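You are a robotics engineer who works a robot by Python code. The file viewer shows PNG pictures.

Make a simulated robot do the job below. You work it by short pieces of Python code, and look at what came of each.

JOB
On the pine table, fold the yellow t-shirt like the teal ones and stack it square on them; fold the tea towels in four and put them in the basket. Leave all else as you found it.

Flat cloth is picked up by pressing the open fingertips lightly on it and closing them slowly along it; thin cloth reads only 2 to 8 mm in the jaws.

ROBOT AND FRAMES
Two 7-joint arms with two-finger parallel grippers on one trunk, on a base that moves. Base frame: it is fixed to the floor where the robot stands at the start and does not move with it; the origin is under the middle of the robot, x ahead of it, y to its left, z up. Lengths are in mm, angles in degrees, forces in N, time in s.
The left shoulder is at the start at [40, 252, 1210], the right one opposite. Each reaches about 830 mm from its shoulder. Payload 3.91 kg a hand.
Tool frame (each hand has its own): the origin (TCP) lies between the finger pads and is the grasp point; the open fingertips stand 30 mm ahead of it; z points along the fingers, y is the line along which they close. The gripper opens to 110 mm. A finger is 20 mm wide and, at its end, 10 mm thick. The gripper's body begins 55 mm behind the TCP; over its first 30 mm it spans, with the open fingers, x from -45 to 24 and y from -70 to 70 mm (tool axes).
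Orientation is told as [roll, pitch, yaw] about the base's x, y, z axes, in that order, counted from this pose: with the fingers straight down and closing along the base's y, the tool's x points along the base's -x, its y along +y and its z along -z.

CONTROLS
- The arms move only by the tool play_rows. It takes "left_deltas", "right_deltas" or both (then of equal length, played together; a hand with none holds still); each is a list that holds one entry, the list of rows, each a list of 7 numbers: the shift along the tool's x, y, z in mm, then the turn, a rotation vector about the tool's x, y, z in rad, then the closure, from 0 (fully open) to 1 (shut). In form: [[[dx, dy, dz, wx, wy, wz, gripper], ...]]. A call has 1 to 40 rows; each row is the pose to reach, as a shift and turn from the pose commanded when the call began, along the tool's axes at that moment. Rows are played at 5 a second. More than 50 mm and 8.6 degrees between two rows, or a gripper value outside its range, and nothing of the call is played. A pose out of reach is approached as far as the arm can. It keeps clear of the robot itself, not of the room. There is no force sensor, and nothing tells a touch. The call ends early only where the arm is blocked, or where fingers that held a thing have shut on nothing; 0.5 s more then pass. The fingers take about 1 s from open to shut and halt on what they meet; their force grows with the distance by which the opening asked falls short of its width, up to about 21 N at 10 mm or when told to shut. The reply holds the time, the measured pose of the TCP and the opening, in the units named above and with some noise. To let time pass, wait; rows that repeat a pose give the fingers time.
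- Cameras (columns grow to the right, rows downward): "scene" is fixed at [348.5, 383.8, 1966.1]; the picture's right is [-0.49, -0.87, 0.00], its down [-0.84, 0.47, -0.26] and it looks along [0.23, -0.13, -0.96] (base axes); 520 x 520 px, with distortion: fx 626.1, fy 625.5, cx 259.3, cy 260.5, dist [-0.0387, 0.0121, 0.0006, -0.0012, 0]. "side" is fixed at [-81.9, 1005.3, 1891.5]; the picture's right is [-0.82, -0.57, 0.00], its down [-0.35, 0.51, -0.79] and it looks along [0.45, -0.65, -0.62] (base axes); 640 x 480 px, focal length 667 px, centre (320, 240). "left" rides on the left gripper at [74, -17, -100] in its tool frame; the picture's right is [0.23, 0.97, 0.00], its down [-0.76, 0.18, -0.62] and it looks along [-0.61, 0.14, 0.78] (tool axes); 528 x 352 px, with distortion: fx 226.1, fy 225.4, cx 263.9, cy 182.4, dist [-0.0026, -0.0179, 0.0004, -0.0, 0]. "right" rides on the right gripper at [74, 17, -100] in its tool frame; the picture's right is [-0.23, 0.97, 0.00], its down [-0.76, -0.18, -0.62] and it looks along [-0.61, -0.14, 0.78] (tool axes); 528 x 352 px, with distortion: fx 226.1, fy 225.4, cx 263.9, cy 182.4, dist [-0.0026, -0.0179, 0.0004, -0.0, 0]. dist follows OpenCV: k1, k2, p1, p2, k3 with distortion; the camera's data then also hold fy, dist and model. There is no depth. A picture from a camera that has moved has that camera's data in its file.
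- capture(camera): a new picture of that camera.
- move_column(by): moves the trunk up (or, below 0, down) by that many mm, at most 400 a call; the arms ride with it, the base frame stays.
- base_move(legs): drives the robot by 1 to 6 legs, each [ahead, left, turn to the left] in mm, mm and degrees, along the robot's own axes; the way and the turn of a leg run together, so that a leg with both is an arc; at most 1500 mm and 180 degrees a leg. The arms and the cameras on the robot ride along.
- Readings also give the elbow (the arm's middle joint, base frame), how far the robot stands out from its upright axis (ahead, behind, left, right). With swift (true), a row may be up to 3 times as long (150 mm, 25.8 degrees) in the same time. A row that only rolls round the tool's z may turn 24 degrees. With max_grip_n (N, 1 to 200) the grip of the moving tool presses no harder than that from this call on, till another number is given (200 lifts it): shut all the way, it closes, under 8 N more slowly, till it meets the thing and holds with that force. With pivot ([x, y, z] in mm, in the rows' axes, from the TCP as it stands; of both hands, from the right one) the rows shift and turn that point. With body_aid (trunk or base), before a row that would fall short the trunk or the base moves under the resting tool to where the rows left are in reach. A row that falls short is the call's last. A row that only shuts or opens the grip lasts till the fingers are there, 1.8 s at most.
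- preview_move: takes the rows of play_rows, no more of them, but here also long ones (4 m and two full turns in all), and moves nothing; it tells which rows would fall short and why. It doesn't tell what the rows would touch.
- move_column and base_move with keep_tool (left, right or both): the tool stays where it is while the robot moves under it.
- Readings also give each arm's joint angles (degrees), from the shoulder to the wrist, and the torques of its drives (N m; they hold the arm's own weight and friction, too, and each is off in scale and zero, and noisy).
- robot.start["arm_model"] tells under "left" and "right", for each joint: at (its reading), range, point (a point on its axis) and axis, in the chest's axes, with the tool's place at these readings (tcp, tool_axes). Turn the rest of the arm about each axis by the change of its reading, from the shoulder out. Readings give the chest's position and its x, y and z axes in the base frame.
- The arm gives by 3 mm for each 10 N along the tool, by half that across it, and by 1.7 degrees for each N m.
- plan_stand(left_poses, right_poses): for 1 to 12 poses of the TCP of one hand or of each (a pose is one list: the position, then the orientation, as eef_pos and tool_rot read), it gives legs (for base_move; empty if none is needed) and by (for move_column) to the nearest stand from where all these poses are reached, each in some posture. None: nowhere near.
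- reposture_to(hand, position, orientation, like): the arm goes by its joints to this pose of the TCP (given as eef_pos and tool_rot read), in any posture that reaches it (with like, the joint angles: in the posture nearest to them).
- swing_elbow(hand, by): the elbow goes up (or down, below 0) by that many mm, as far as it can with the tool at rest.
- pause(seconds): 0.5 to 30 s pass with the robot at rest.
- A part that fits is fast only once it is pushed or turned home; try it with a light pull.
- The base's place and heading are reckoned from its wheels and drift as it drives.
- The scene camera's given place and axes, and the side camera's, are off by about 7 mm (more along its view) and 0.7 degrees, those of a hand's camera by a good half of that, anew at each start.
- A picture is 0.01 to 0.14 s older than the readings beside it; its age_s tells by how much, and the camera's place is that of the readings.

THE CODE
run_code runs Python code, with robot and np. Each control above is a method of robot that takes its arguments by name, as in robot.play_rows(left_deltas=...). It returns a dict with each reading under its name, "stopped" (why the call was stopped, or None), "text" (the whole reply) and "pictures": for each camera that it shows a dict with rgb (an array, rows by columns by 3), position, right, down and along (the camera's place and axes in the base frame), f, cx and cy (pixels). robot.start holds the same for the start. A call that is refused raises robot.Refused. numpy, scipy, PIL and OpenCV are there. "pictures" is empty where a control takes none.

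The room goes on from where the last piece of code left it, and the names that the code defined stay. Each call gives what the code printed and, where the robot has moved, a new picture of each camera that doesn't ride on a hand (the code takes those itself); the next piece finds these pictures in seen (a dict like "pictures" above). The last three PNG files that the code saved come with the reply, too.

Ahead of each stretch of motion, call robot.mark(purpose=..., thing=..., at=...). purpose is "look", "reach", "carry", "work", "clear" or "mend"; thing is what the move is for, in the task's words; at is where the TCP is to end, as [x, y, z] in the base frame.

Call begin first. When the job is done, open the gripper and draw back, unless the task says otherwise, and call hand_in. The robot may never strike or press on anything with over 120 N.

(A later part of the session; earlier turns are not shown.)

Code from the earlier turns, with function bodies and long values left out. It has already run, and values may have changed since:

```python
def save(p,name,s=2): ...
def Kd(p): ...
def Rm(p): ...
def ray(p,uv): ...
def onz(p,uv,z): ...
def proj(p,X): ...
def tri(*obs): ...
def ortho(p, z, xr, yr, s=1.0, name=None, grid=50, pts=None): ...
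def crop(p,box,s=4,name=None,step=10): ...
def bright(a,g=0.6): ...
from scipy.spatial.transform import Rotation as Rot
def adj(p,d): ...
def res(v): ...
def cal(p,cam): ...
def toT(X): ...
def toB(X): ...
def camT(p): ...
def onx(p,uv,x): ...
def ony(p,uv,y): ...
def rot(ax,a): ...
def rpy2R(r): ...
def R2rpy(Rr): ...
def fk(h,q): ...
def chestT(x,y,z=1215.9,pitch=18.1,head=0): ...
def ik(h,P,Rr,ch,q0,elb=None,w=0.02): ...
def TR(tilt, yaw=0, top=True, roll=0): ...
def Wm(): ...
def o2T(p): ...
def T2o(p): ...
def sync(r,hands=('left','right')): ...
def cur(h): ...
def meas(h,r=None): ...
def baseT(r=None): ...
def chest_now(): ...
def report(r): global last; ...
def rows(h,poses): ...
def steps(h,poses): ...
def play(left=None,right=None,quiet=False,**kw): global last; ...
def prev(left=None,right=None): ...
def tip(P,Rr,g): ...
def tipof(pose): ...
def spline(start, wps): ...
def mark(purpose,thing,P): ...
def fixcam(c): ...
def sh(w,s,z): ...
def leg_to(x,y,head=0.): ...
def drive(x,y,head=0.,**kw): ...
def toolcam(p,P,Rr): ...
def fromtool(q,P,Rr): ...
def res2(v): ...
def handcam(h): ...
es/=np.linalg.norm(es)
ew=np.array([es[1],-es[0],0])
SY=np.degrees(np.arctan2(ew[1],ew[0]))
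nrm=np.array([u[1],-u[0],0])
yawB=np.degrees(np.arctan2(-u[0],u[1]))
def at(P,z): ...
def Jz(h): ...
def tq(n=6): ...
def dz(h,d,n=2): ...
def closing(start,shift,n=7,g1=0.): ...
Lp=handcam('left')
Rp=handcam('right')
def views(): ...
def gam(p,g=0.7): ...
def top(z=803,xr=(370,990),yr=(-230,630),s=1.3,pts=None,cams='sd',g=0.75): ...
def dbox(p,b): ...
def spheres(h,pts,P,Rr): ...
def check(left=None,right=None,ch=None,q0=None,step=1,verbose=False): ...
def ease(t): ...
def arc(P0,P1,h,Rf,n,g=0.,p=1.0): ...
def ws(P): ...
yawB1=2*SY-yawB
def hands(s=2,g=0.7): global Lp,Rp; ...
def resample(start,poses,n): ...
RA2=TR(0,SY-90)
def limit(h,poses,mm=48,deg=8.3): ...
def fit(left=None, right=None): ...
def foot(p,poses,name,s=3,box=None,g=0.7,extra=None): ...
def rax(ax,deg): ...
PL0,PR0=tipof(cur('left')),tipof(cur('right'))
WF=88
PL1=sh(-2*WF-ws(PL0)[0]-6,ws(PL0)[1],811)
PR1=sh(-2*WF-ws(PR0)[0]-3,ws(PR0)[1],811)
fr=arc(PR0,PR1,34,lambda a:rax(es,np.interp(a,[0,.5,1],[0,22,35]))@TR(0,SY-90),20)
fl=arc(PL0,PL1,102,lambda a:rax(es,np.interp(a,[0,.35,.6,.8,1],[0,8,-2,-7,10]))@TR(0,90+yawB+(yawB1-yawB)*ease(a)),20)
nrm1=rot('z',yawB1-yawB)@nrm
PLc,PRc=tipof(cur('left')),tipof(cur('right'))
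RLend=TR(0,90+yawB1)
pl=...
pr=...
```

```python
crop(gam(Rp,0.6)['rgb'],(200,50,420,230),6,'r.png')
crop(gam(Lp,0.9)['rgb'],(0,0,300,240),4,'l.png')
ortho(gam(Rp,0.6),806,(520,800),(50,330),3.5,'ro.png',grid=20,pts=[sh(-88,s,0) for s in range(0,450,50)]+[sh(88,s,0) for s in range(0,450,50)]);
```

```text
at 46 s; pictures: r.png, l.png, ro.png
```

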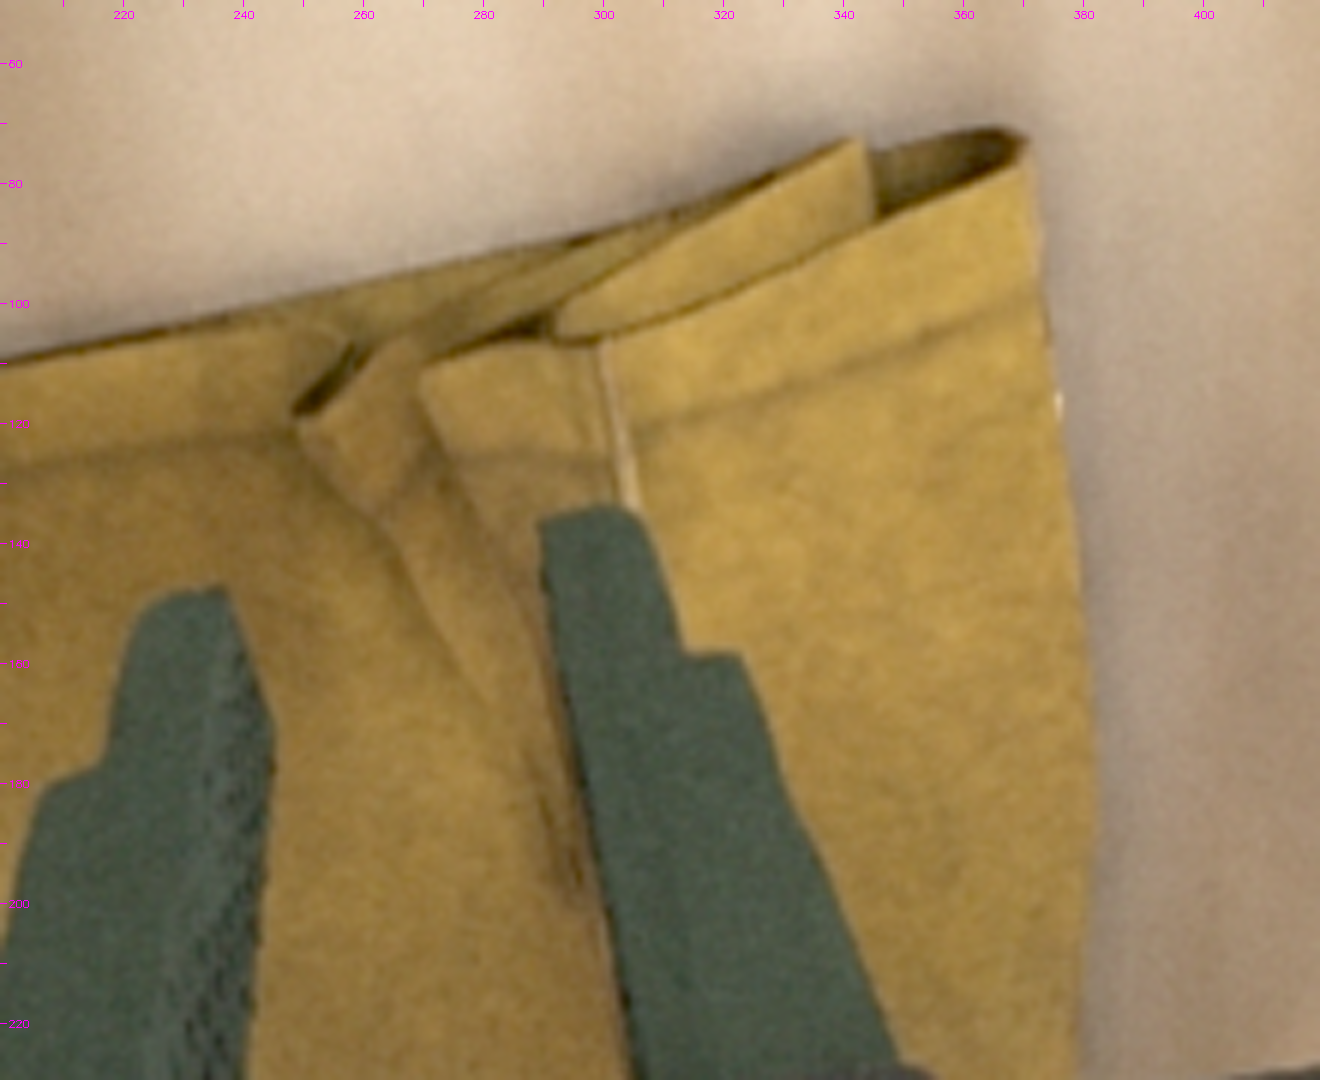

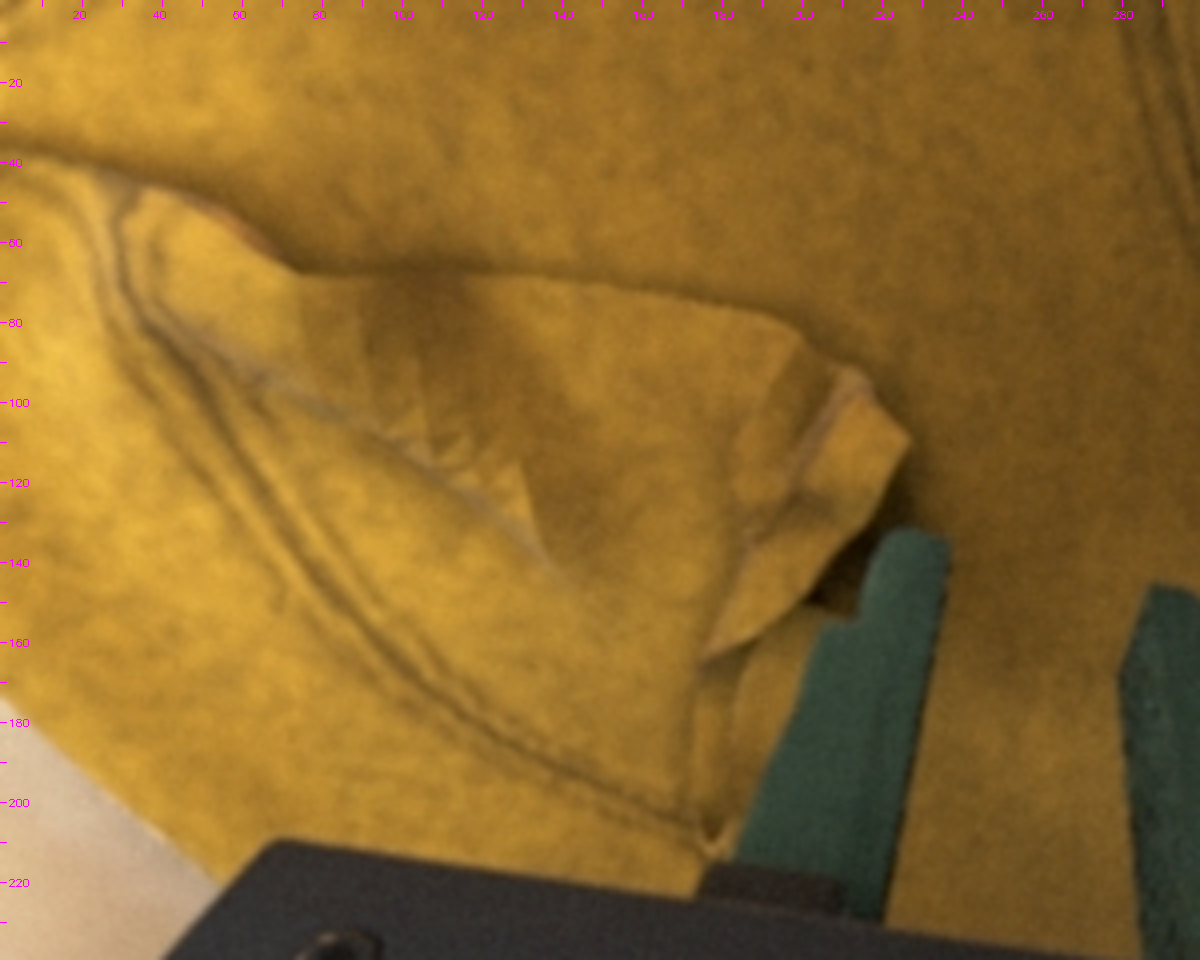

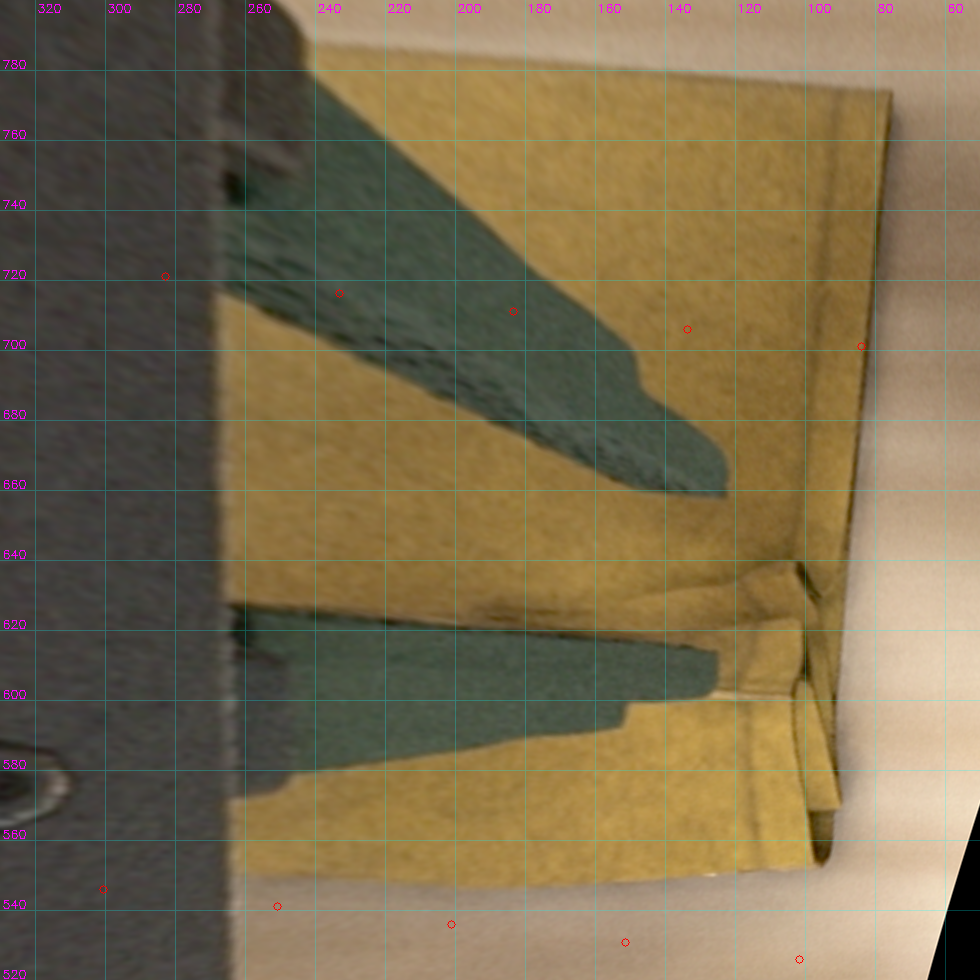

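```python
mk=[sh(-88,s,0) for s in range(0,450,50)]+[sh(88,s,0) for s in range(0,450,50)]
ortho(gam(Lp,0.9),806,(520,920),(250,600),2.8,'lo.png',grid=20,pts=mk)
S,D=fixcam('scene'),fixcam('side')
ortho(gam(D,0.6),805,(520,920),(50,600),2.2,'do.png',grid=50,pts=mk)
ortho(gam(S,0.6),805,(520,820),(50,600),2.2,'so.png',grid=50,pts=mk);
```

```text
at 46 s; pictures: lo.png, do.png, so.png
```

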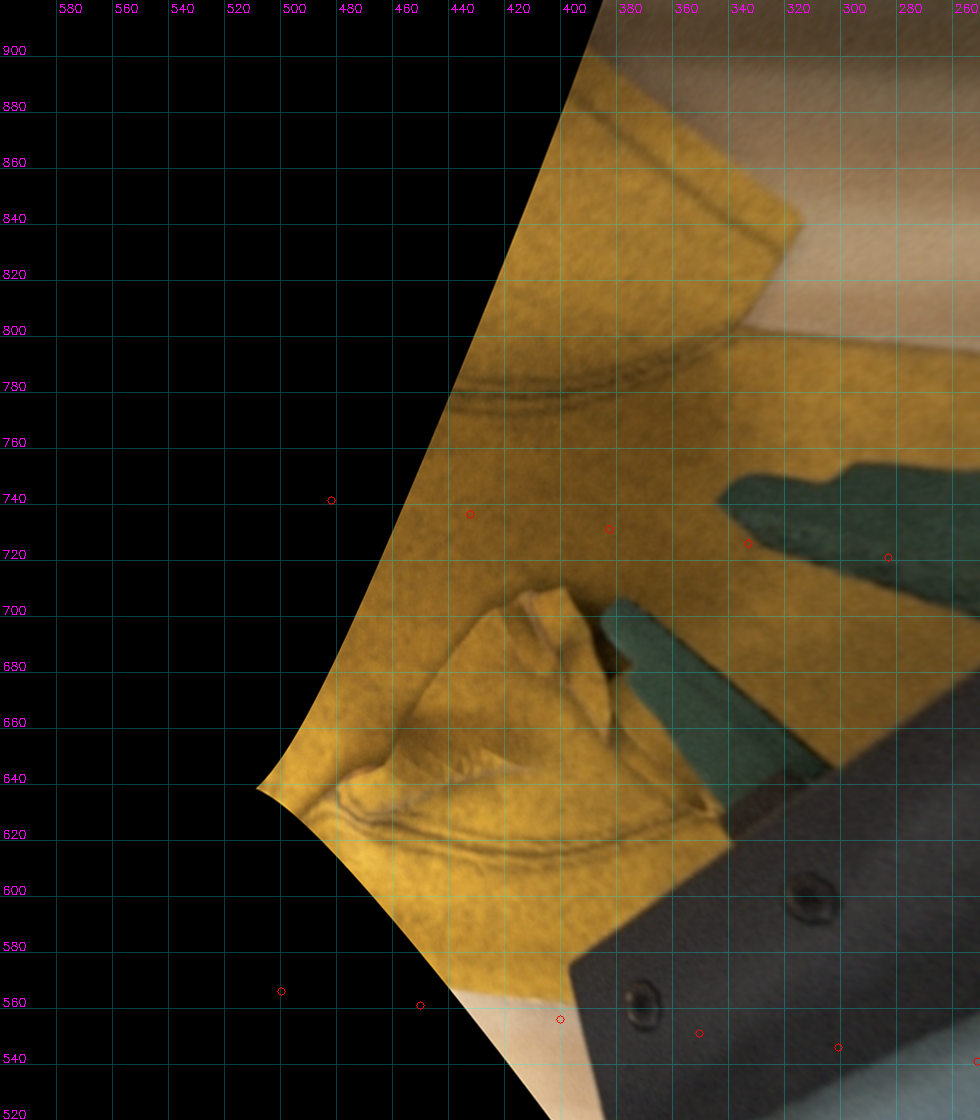

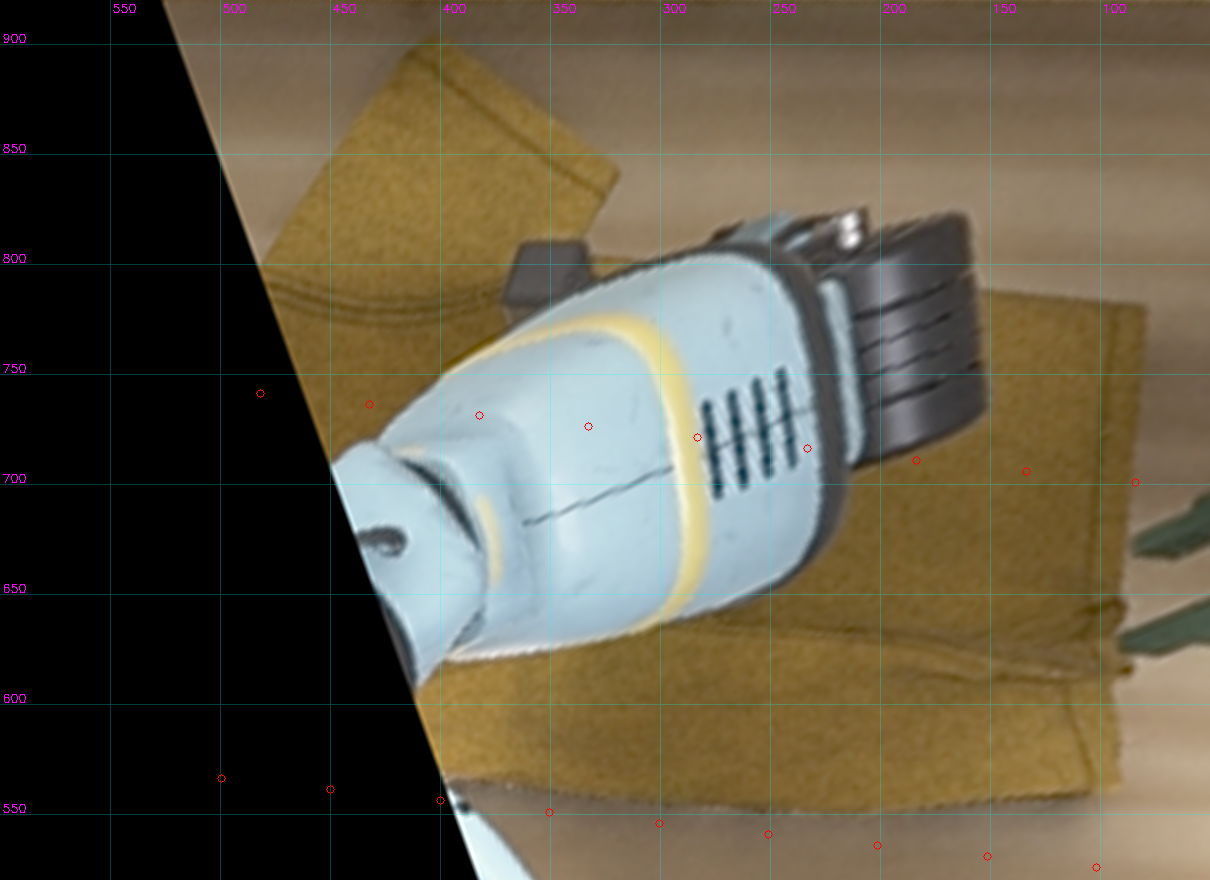

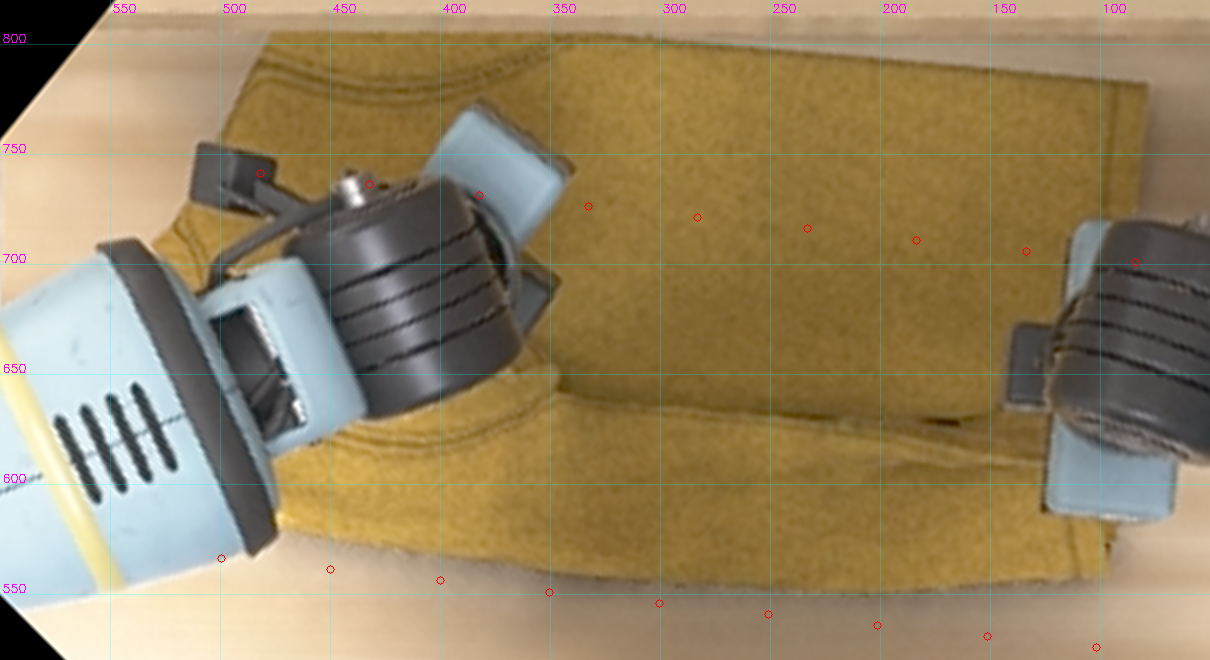

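```python
def spread(far,gap,yaw,z,dzn=3.6):
    # far: centre of the far fingertip; near finger is dzn higher
    th=np.degrees(np.arcsin(dzn/(gap+10))); Rr=rax(es,th)@TR(0,yaw)
    c=at(far,z)-ew*(gap/2+5)+[0,0,dzn/2]; return tip(c,Rr,gap)
fL=np.array([674,480,0.]); fR=np.array([657,120,0.])
pl=spline(cur('left'),[(1.4,spread(fL,52,SY+90,826)),(0.8,spread(fL,52,SY+90,799.3))])
pr=spline(cur('right'),[(1.4,spread(fR,56,SY-90,826)),(0.8,spread(fR,56,SY-90,798))])
mark('mend','yellow t-shirt',pl[-1][0])
check(pl,pr,step=2)
r=play(**fit(pl,pr)); hands(1.5)
```

```text
left ikerr 0.0 {'shelf': (35, 'wrist', 4), 'upper': (442, 'fore', 4), 'wall': (247, 'body', 0), 'table': (75, 'body', 10)} qmin [ 84.  32. -91.  88.  54. -82. -57.] qmax [ 89.  42. -86.  94.  76. -70. -46.]
right ikerr 0.0 {'shelf': (47, 'wrist', 4), 'upper': (433, 'fore', 0), 'wall': (268, 'body', 10), 'table': (74, 'body', 10)} qmin [ 88.  26. -94.  87.  70. -80. -21.] qmax [ 92.  31. -93.  99.  77. -77. -14.]
arm-arm (156, 'body', 'body', 0)
t 48.1 stopped None base [ 1.483e+02  2.472e+02 -1.000e-01] chest z 1216.0
  left tip [643.6 483.9 802.6] err [0.4 0.7 1.6] ang 0.2 gap 51.7 elb [ 440.  688. 1101.] q [ 84  40 -87  88  74 -79 -47] tq [14.13, 2.37, 5.6, 2.03, -0.01, 0.16, 0.13]
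  right tip [624.4 124.4 801.6] err [0.1 1.  1.8] ang 0.3 gap 55.8 elb [ 478. -130. 1101.] q [ 88  26 -94  87  75 -78 -22] tq [14.85, -0.01, 7.99, 2.45, -0.02, -0.01, -0.34]
at 48 s; pictures: scene, side, l.png, r.png
```

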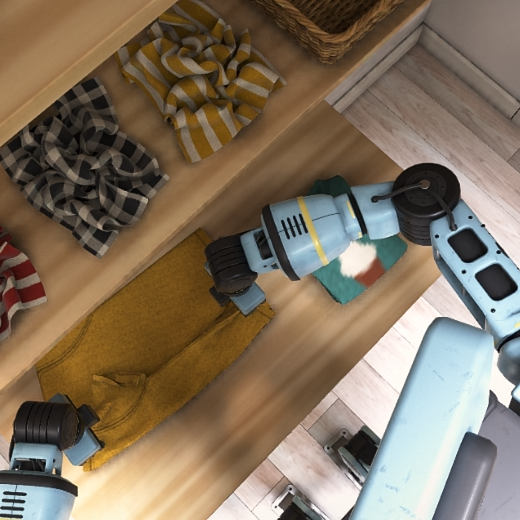

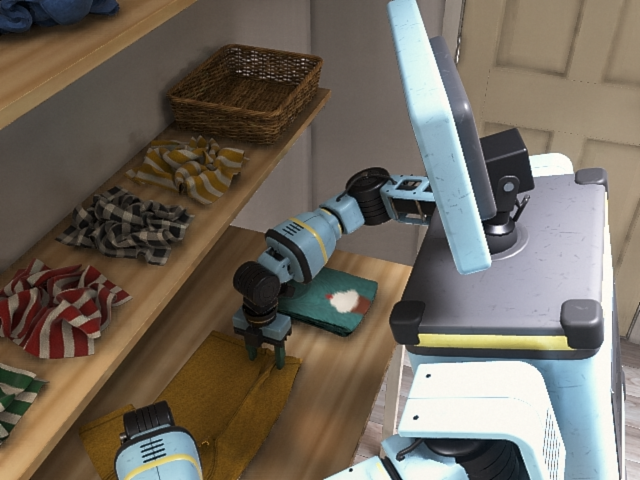

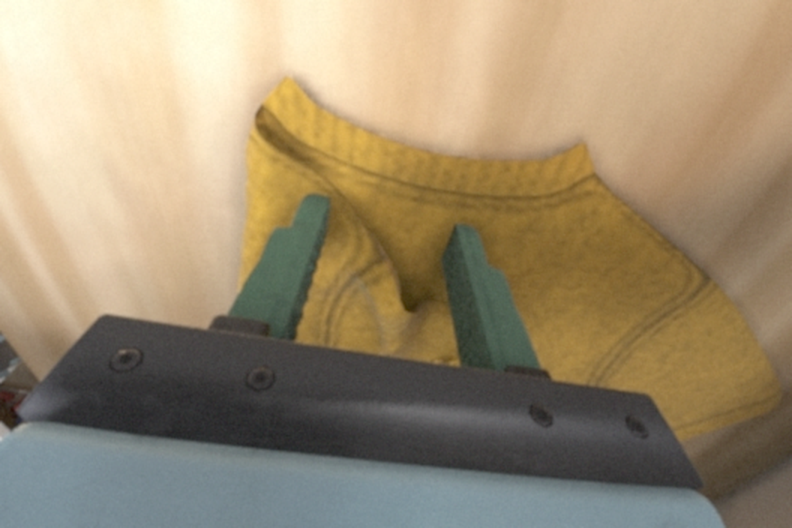

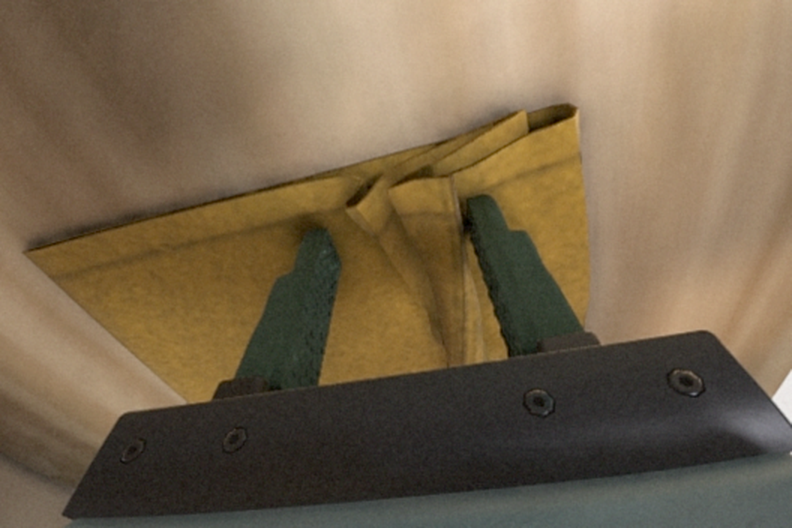

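```python
pl=[spread(fL,g,SY+90,799.3) for g in np.linspace(52,86,9)[1:]]
pr=[spread(fR,g,SY-90,798.3) for g in np.linspace(56,102,9)[1:]]
r=play(pl,pr); hands(1.5)
S=fixcam('scene'); ortho(gam(S,0.6),805,(500,820),(50,600),2.2,'so.png',grid=50,pts=mk);
```

```text
t 50.3 stopped None base [ 1.483e+02  2.472e+02 -1.000e-01] chest z 1215.9
  left tip [627.5 485.2 802.6] err [1.1 0.5 1.5] ang 0.4 gap 83.6 elb [ 429.  701. 1101.] q [ 83  43 -87  93  72 -78 -44] tq [13.29, 2.95, 5.04, 1.99, 0.22, -0.29, 0.11]
  right tip [601.8 126.9 801.5] err [0.4 1.3 1.4] ang 0.2 gap 101.7 elb [ 472. -140. 1098.] q [ 87  28 -94  94  72 -78 -16] tq [14.08, 0.69, 7.84, 2.92, 0.32, -0.36, -0.3]
at 51 s; pictures: scene, side, l.png, r.png, so.png
```

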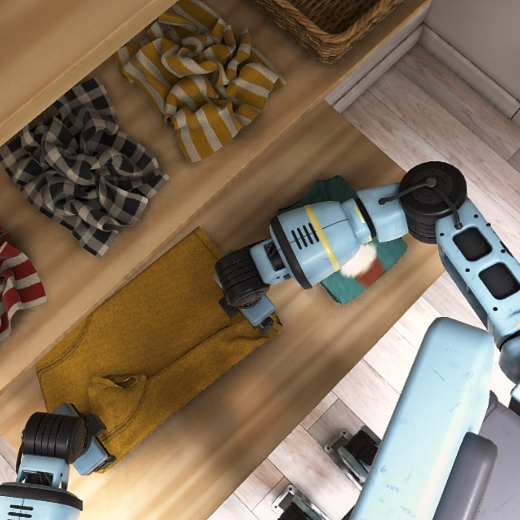

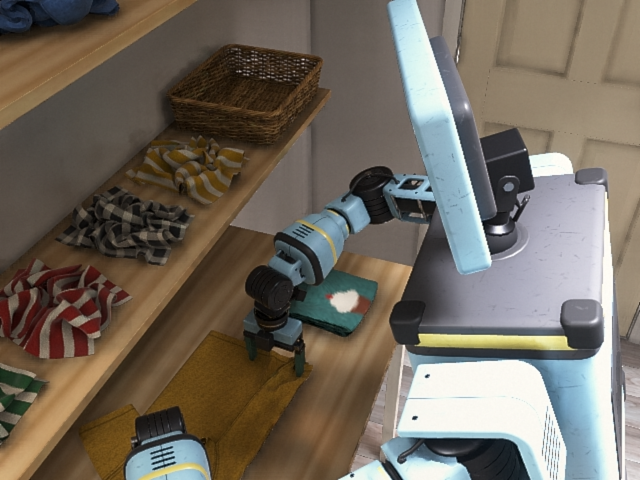

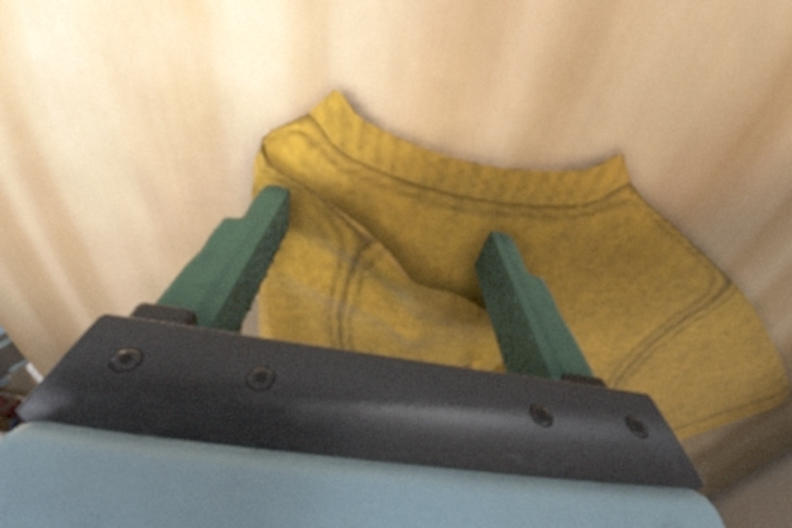

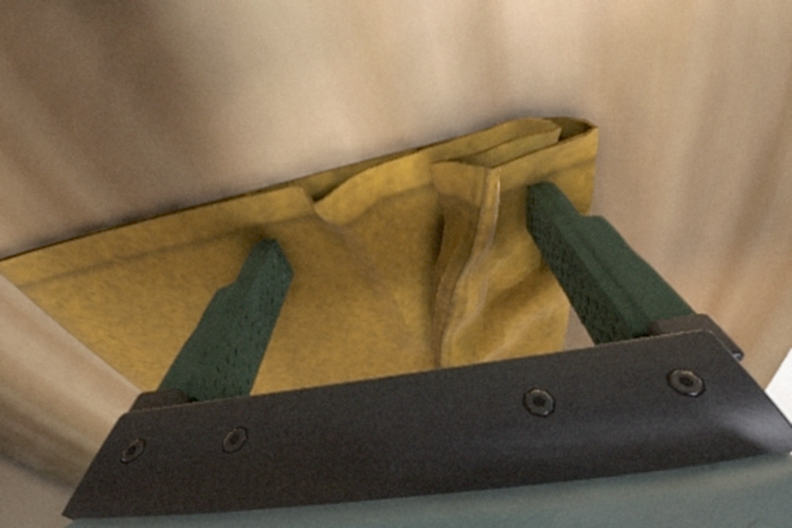

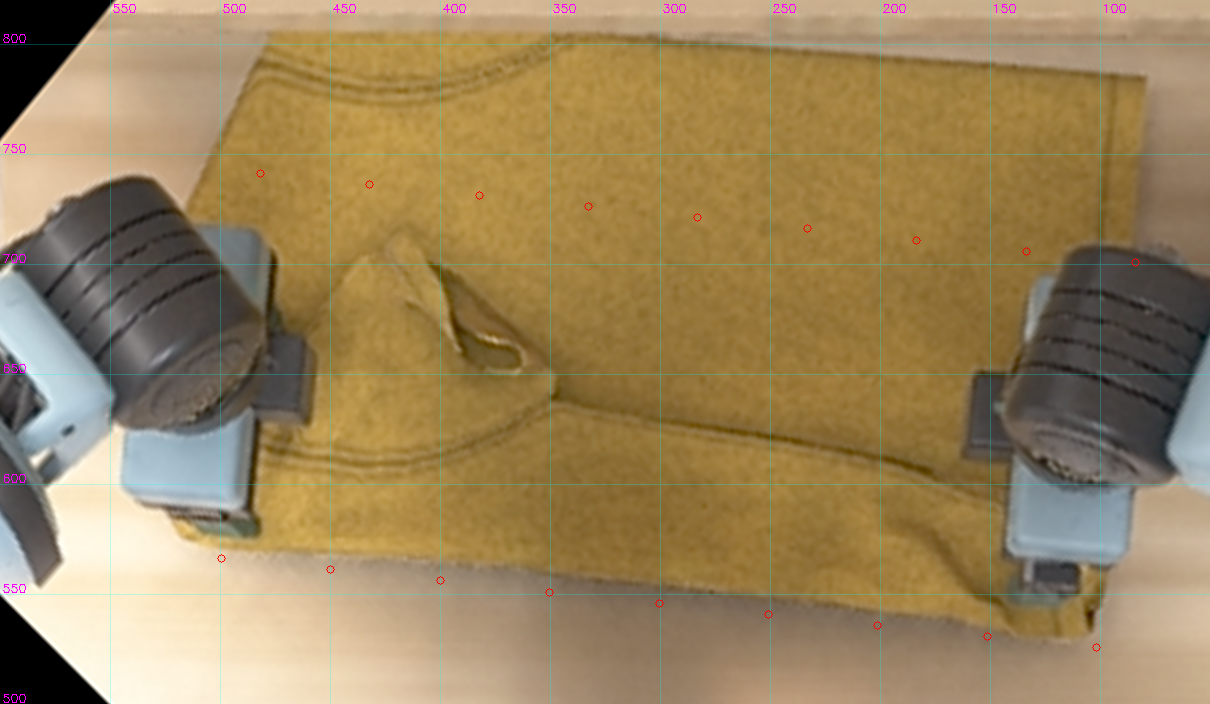

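```python
S,D=fixcam('scene'),fixcam('side')
# far landmarks now
hemF=onz(S,(200.5,226.5),804); print(hemF.round(1),onz(Rp,(0,173),804).round(1))
cU=np.array([903,403,0.]); cLo=np.array([841,317.5,0.]); u2=(cU-cLo)/np.linalg.norm(cU-cLo); n2=np.array([-u2[1],u2[0],0]); yaw2=np.degrees(np.arctan2(u2[1],u2[0]))
gC=cU-u2*36+n2*21; gD=np.array([786,80,0.])-ew*21+es*21
F0=np.array([706,87,0.]); F1=np.array([748,492,0.]); ef=(F1-F0)/np.linalg.norm(F1-F0); nf=np.array([ef[1],-ef[0],0])
def mirror(P,A,e,less=4):
    n=np.array([e[1],-e[0],0]); d=(at(P,0)-at(A,0))@n
    return np.array(P)-n*(2*d-np.sign(d)*less),abs(d)
def farplan(PC,PD,ll=0):
    C1,rC=mirror(PC,F0,ef,5); D1,rD=mirror(PD,F0,ef,3); C1[2]=815; D1[2]=812; print(C1.round(),rC,D1.round(),rD)
    y1=2*(SY+90)-yaw2
    fl=arc(PC,C1,0.9*rC,lambda a:rax(es,np.interp(a,[0,.12,.45,1],[0,-16,-45,-35]))@TR(0,yaw2+(y1-yaw2)*ease(a)),20)
    fr=arc(PD,D1,0.9*rD,lambda a:rax(es,np.interp(a,[0,.4,1],[0,-28,-35]))@TR(0,SY-90),20)
    return fl,fr
fl,fr=farplan(at(gC+n2*12,800),at(gD-ew*12,800))
for bx,by,dzc in((250,240,-100),(250,240,-150),(270,240,-120)):
    print(bx,dzc); check([tip(at(gC,825),TR(0,yaw2),30),tip(at(gC,800),TR(0,yaw2),30)]+fl,[tip(at(gD,825),RA2,30),tip(at(gD,800),RA2,30)]+fr,ch=chestT(bx,by,1216+dzc),step=1)
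```

```text
[781.3  76.8 804. ] [771.7  77.6 804. ]
[628. 417. 815.] 116.76784427843978 [664. 114. 812.] 47.24070709375339
250 -100
left ikerr 16.9 {'shelf': (2, 'wrist', 8), 'upper': (433, 'wrist', 8), 'wall': (49, 'body', 1), 'table': (52, 'body', 21)} qmin [ 76.  17. -86.  56.  27. -94. -86.] qmax [ 99.  52. -75. 144.  80. -79.  24.]
right ikerr 0.0 {'shelf': (18, 'fore', 0), 'upper': (450, 'fore', 0), 'wall': (131, 'body', 0), 'table': (42, 'body', 21)} qmin [  93.   29. -101.   89.   35.  -95.  -24.] qmax [ 99.  37. -88. 134.  82. -84.  16.]
arm-arm (181, 'body', 'body', 0)
250 -150
left ikerr 27.9 {'shelf': (2, 'wrist', 8), 'upper': (433, 'wrist', 8), 'wall': (49, 'body', 1), 'table': (52, 'body', 21)} qmin [ 92.  18. -95.  59.  42. -97. -85.] qmax [103.  51. -72. 144.  82. -84.  30.]
right ikerr 0.0 {'shelf': (28, 'fore', 0), 'upper': (461, 'fore', 0), 'wall': (131, 'body', 0), 'table': (42, 'body', 21)} qmin [100.  30. -96.  91.  43. -98. -23.] qmax [104.  37. -85. 137.  86. -89.  16.]
arm-arm (181, 'body', 'body', 0)
270 -120
left ikerr 39.5 {'shelf': (2, 'wrist', 8), 'upper': (433, 'wrist', 8), 'wall': (49, 'body', 1), 'table': (52, 'body', 21)} qmin [  90.   21. -108.   66.   34.  -95.  -81.] qmax [101.  50. -75. 144.  81. -82.  38.]
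right ikerr 0.0 {'shelf': (23, 'fore', 0), 'upper': (456, 'fore', 0), 'wall': (131, 'body', 0), 'table': (42, 'body', 21)} qmin [  95.   31. -100.   95.   37.  -99.  -20.] qmax [101.  37. -87. 138.  83. -87.  19.]
arm-arm (179, 'wrist', 'wrist', 18)
at 51 s; pictures: none, as the robot has not moved
```

```python
piv=np.array([552,308,0.]); dest=np.array([432,312,0.]); ang=5.9
def rigid(pose,a,piv=piv,dest=dest,ang=ang,dzz=0):
    Rr=rot('z',ang*a); P,Ro,g=pose
    return (Rr@(P-piv)+piv+(dest-piv)*a+[0,0,dzz],Rr@Ro,g)
l0,r0=cur('left'),cur('right')
A=[ease(t) for t in np.linspace(0,1,14)[1:]]
pl=[rigid(l0,a,dzz=0.4) for a in A]; pr=[rigid(r0,a,dzz=0.3) for a in A]
check(pl,pr,step=3)
mark('work','yellow t-shirt',pl[-1][0])
pl+=spline(pl[-1],[(0.6,(pl[-1][0]+[0,0,28],pl[-1][1],pl[-1][2]))]); pr+=spline(pr[-1],[(0.6,(pr[-1][0]+[0,0,28],pr[-1][1],pr[-1][2]))])
r=play(pl,pr); hands(1.5)
S=fixcam('scene'); ortho(gam(S,0.6),805,(380,820),(50,600),2.2,'so.png',grid=50);
```

```text
left ikerr 0.0 {'shelf': (73, 'wrist', 0), 'upper': (469, 'fore', 0), 'wall': (272, 'body', 0), 'table': (77, 'body', 12)} qmin [ 77.  43. -90.  94.  63. -78. -44.] qmax [ 83.  58. -87. 123.  72. -78. -22.]
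right ikerr 0.0 {'shelf': (88, 'wrist', 0), 'upper': (458, 'fore', 0), 'wall': (295, 'body', 0), 'table': (76, 'body', 12)} qmin [ 85.  29. -98.  94.  65. -80. -16.] qmax [ 87.  32. -95. 114.  72. -78.  -5.]
arm-arm (250, 'wrist', 'wrist', 0)
t 54.2 stopped None base [ 1.483e+02  2.472e+02 -1.000e-01] chest z 1215.4
  left tip [487.7 497.1 829.2] err [ 0.1  1.6 -0.3] ang 0.2 gap 86.0 elb [ 364.  768. 1119.] q [ 80  60 -90 126  66 -80 -21] tq [11.22, 3.24, 5.75, 2.7, 0.06, -0.05, 0.07]
  right tip [499.6 137.  828.7] err [-0.2  1.4  0.3] ang 0.3 gap 101.7 elb [ 462. -163. 1101.] q [ 87  33 -97 117  68 -83  -3] tq [12.91, 1.11, 8.43, 3.8, 0.03, -0.13, -0.34]
at 54 s; pictures: scene, side, l.png, r.png, so.png
```

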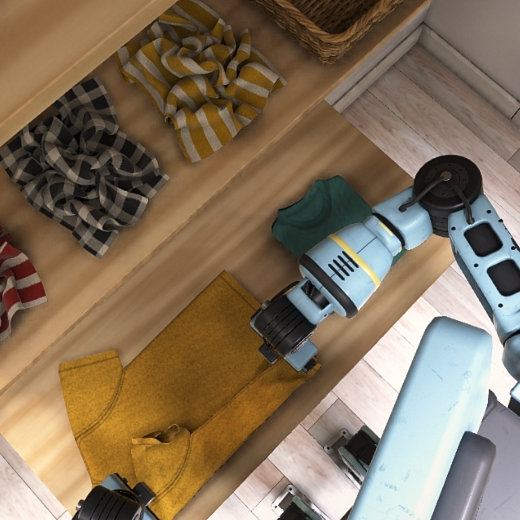

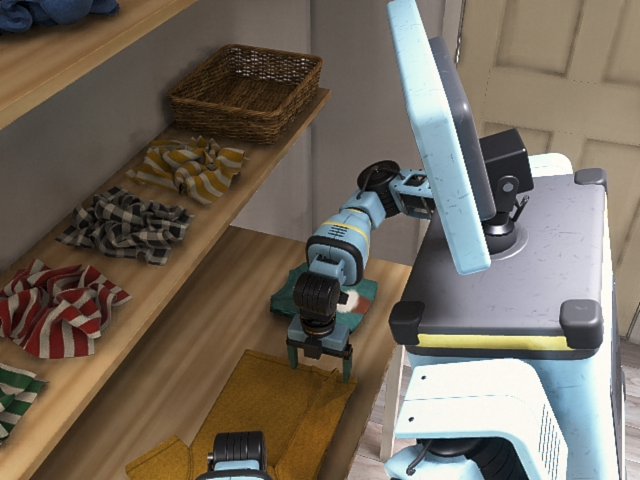

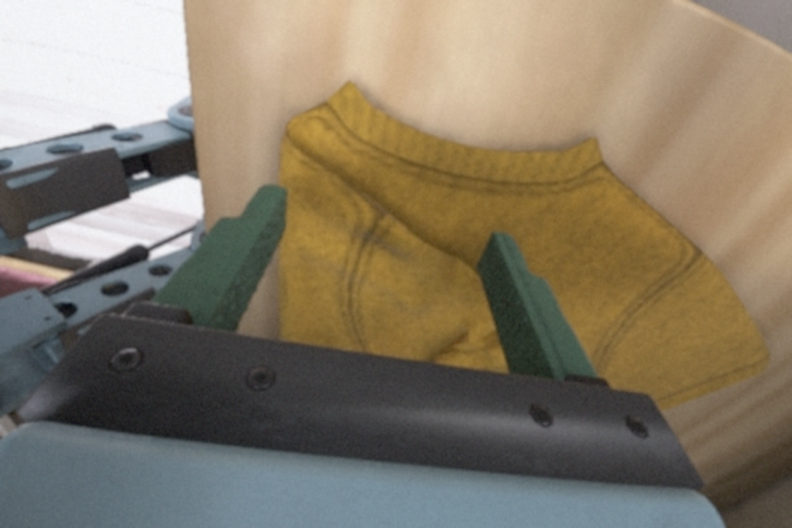

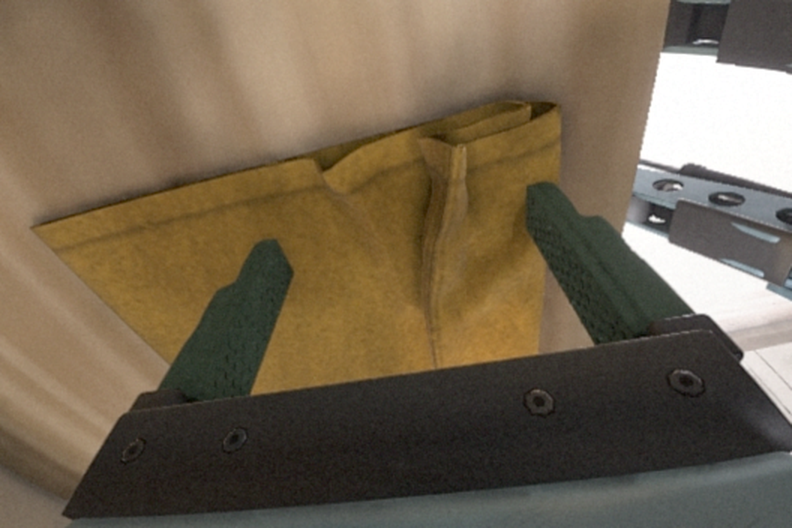

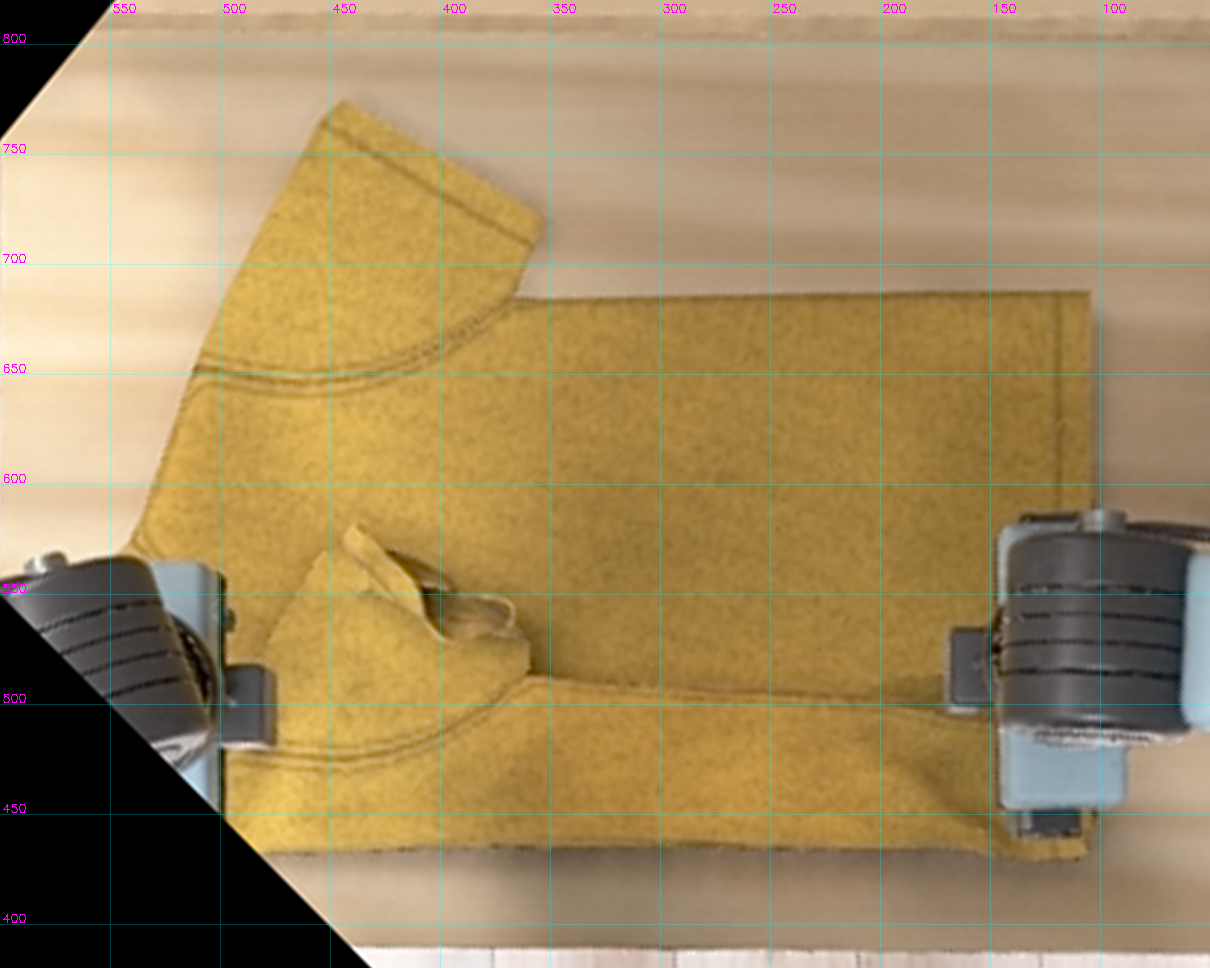

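```python
cU=np.array([775,444,0.]); cLo=np.array([721,353,0.]); u2=(cU-cLo)/np.linalg.norm(cU-cLo); n2=np.array([-u2[1],u2[0],0]); yaw2=np.degrees(np.arctan2(u2[1],u2[0]))
ew=np.array([1.,0,0]); es=np.array([0,1.,0]); SY=0.
gC=cU-u2*36+n2*20; gD=np.array([685-20,105+21,0.])
RC=TR(0,yaw2); RD=TR(0,-90)
pl=spline(cur('left'),[(0.9,tip((620,475,842),TR(4,76),55)),(1.1,tip(at(gC,820),RC,28))])
pr=spline(cur('right'),[(0.9,tip((590,131,836),RD,60)),(1.1,tip(at(gD,820),RD,28))])
check(pl,pr)
```

```text
left ikerr 0.0 {'shelf': (16, 'fore', 9), 'upper': (433, 'fore', 9), 'wall': (171, 'body', 9), 'table': (97, 'body', 9)} qmin [ 81.  23. -90.  62.  67. -83. -80.] qmax [ 90.  58. -87. 124.  77. -78. -23.]
right ikerr 0.0 {'shelf': (41, 'wrist', 8), 'upper': (437, 'fore', 7), 'wall': (234, 'body', 9), 'table': (97, 'body', 9)} qmin [ 88.  24. -96.  82.  68. -82. -31.] qmax [ 91.  33. -93. 116.  75. -78.  -5.]
arm-arm (187, 'body', 'body', 9)
at 54 s; pictures: none, as the robot has not moved
```

```python
pl=spline(cur('left'),[(0.9,tip((620,475,840),TR(4,76),55)),(1.1,tip(at(gC,815),RC,28))])
pr=spline(cur('right'),[(0.9,tip((590,131,834),RD,60)),(1.1,tip(at(gD,815),RD,28))])
mark('reach','yellow t-shirt',pl[-1][0])
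r=play(pl,pr)
Lp=handcam('left'); Rp=handcam('right')
foot(Lp,[tip(at(gC,802),RC,28)],'l.png',4,(150,60,400,240)); foot(Rp,[tip(at(gD,802),RD,28)],'r.png',4,(150,60,400,240))
```

```text
t 56.9 stopped None base [ 1.483e+02  2.472e+02 -1.000e-01] chest z 1215.2
  left tip [739.6 423.8 815. ] err [0.1 0.5 0. ] ang 0.3 gap 29.2 elb [ 491.  595. 1105.] q [ 89  22 -86  61  76 -78 -80] tq [19.82, 1.03, 5.76, 1.92, -0.12, 0.06, 0.16]
  right tip [665.5 128.  815.5] err [0.5 1.8 0.5] ang 0.4 gap 26.9 elb [ 488. -114. 1112.] q [ 91  24 -94  81  76 -77 -31] tq [17.08, 0.82, 9.04, 2.81, -0.02, -0.15, -0.25]
at 57 s; pictures: scene, side, l.png, r.png
```

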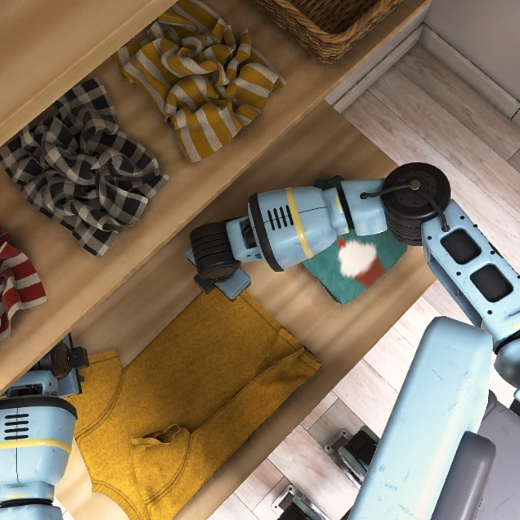

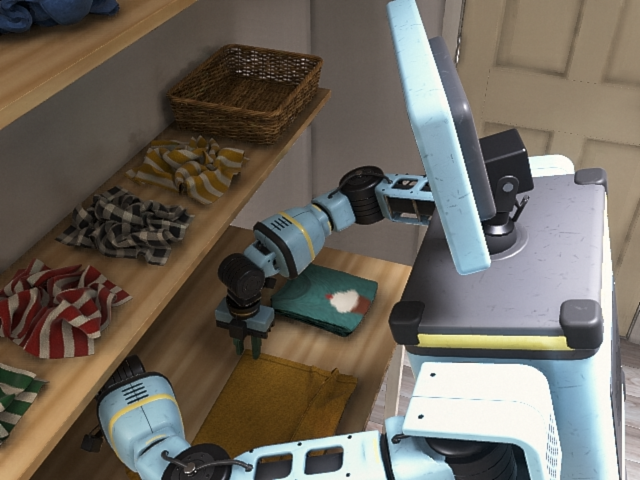

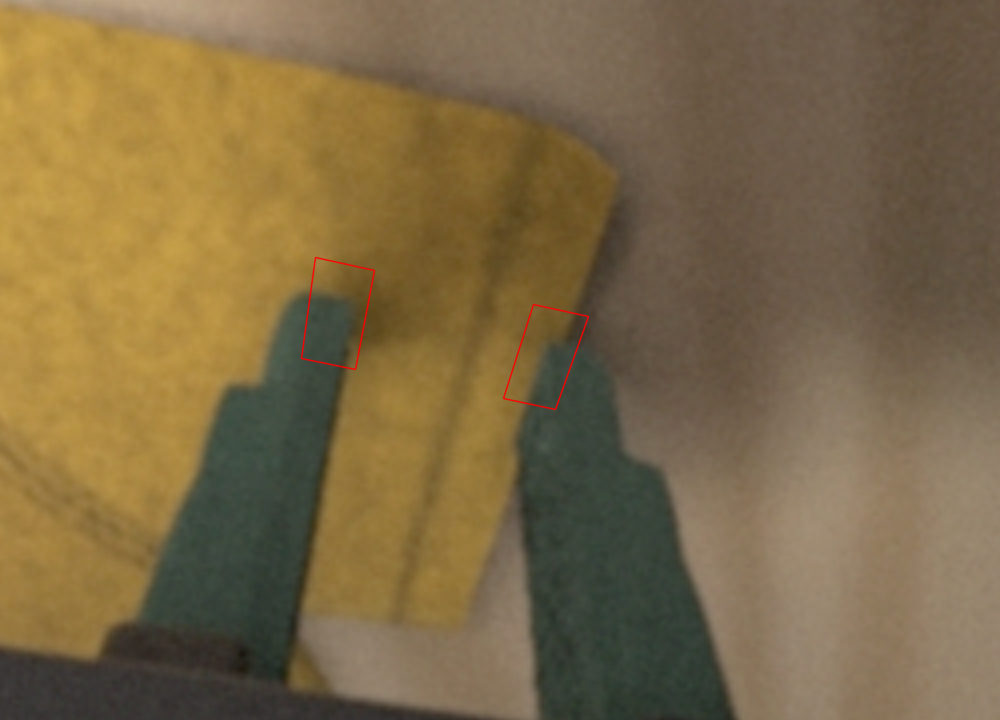

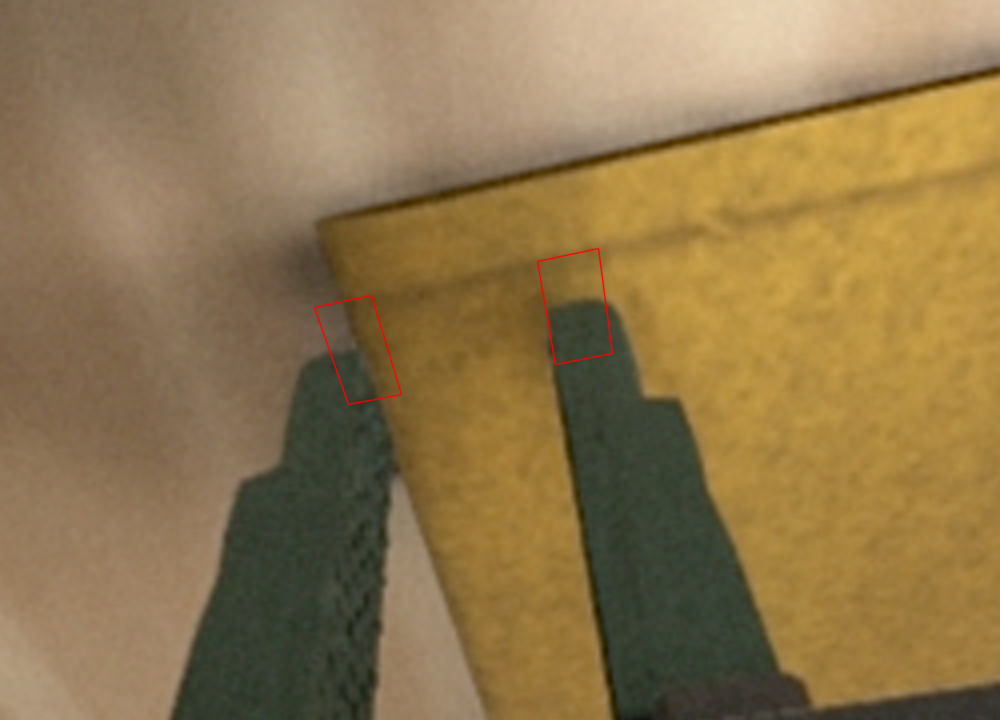

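```python
gC=gC+u2*4; gD=gD+np.array([-1.5,-5,0])
pl=spline(cur('left'),[(0.8,tip(at(gC,799),RC,28))]); pr=spline(cur('right'),[(0.8,tip(at(gD,798),RD,28))])
pl+=[pl[-1]]+closing(pl[-1],n2*11,6); pr+=[pr[-1]]+closing(pr[-1],-ew*11,6)
r=play(pl,pr)
assert r['left_finger_gap']>2 and r['right_finger_gap']>2
PC,PD=tipof(cur('left')),tipof(cur('right'))
F0=np.array([606,100,0.]); ef=np.array([0,1.,0])
C1,rC=mirror(PC,F0,ef,8); D1,rD=mirror(PD,F0,ef,5); C1[2]=817; D1[2]=813; print(C1.round(),rC,D1.round(),rD)
y1=180-yaw2
fl=arc(PC,C1,0.88*rC,lambda a:rax(es,np.interp(a,[0,.1,.4,.7,1],[0,-14,-32,-24,-12]))@TR(0,yaw2+(y1-yaw2)*ease(a)),20)
fr=arc(PD,D1,0.85*rD,lambda a:rax(es,np.interp(a,[0,.4,1],[0,-22,-30]))@RD,20)
check(fl,fr); prev(fl,fr); hands(1.2)
```

```text
t 59.6 stopped None base [ 1.483e+02  2.472e+02 -1.000e-01] chest z 1216.2
  left tip [732.6 432.9 800.8] err [0.4 0.7 1.8] ang 0.4 gap 5.1 elb [ 487.  603. 1102.] q [ 88  24 -88  63  76 -76 -80] tq [16.63, 1.06, 4.4, 1.0, 0.03, -0.29, 0.08]
  right tip [653.6 122.5 799.5] err [1.1 1.5 1.5] ang 0.2 gap 4.8 elb [ 483. -120. 1103.] q [ 89  25 -94  83  74 -76 -30] tq [14.41, 0.65, 7.2, 2.21, 0.15, -0.47, -0.33]
[488. 432. 817.] 126.01023236325761 [564. 121. 813.] 46.500000000000114
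left ikerr 0.0 {'shelf': (27, 'wrist', 3), 'upper': (428, 'fore', 5), 'wall': (187, 'body', 0), 'table': (83, 'body', 0)} qmin [ 67.  27. -89.  69.  41. -91. -76.] qmax [ 89.  51. -81. 139.  73. -71.  23.]
right ikerr 0.0 {'shelf': (66, 'wrist', 1), 'upper': (444, 'fore', 5), 'wall': (250, 'body', 0), 'table': (52, 'body', 19)} qmin [  83.   26. -104.   85.   26.  -82.  -28.] qmax [ 90.  36. -95. 123.  72. -74.   8.]
arm-arm (197, 'body', 'wrist', 15)
left rows 20 max step [24.3  6.2]
right rows 20 max step [9.9 3.3]
every row is in reach
at 60 s; pictures: scene, side, l.png, r.png
```

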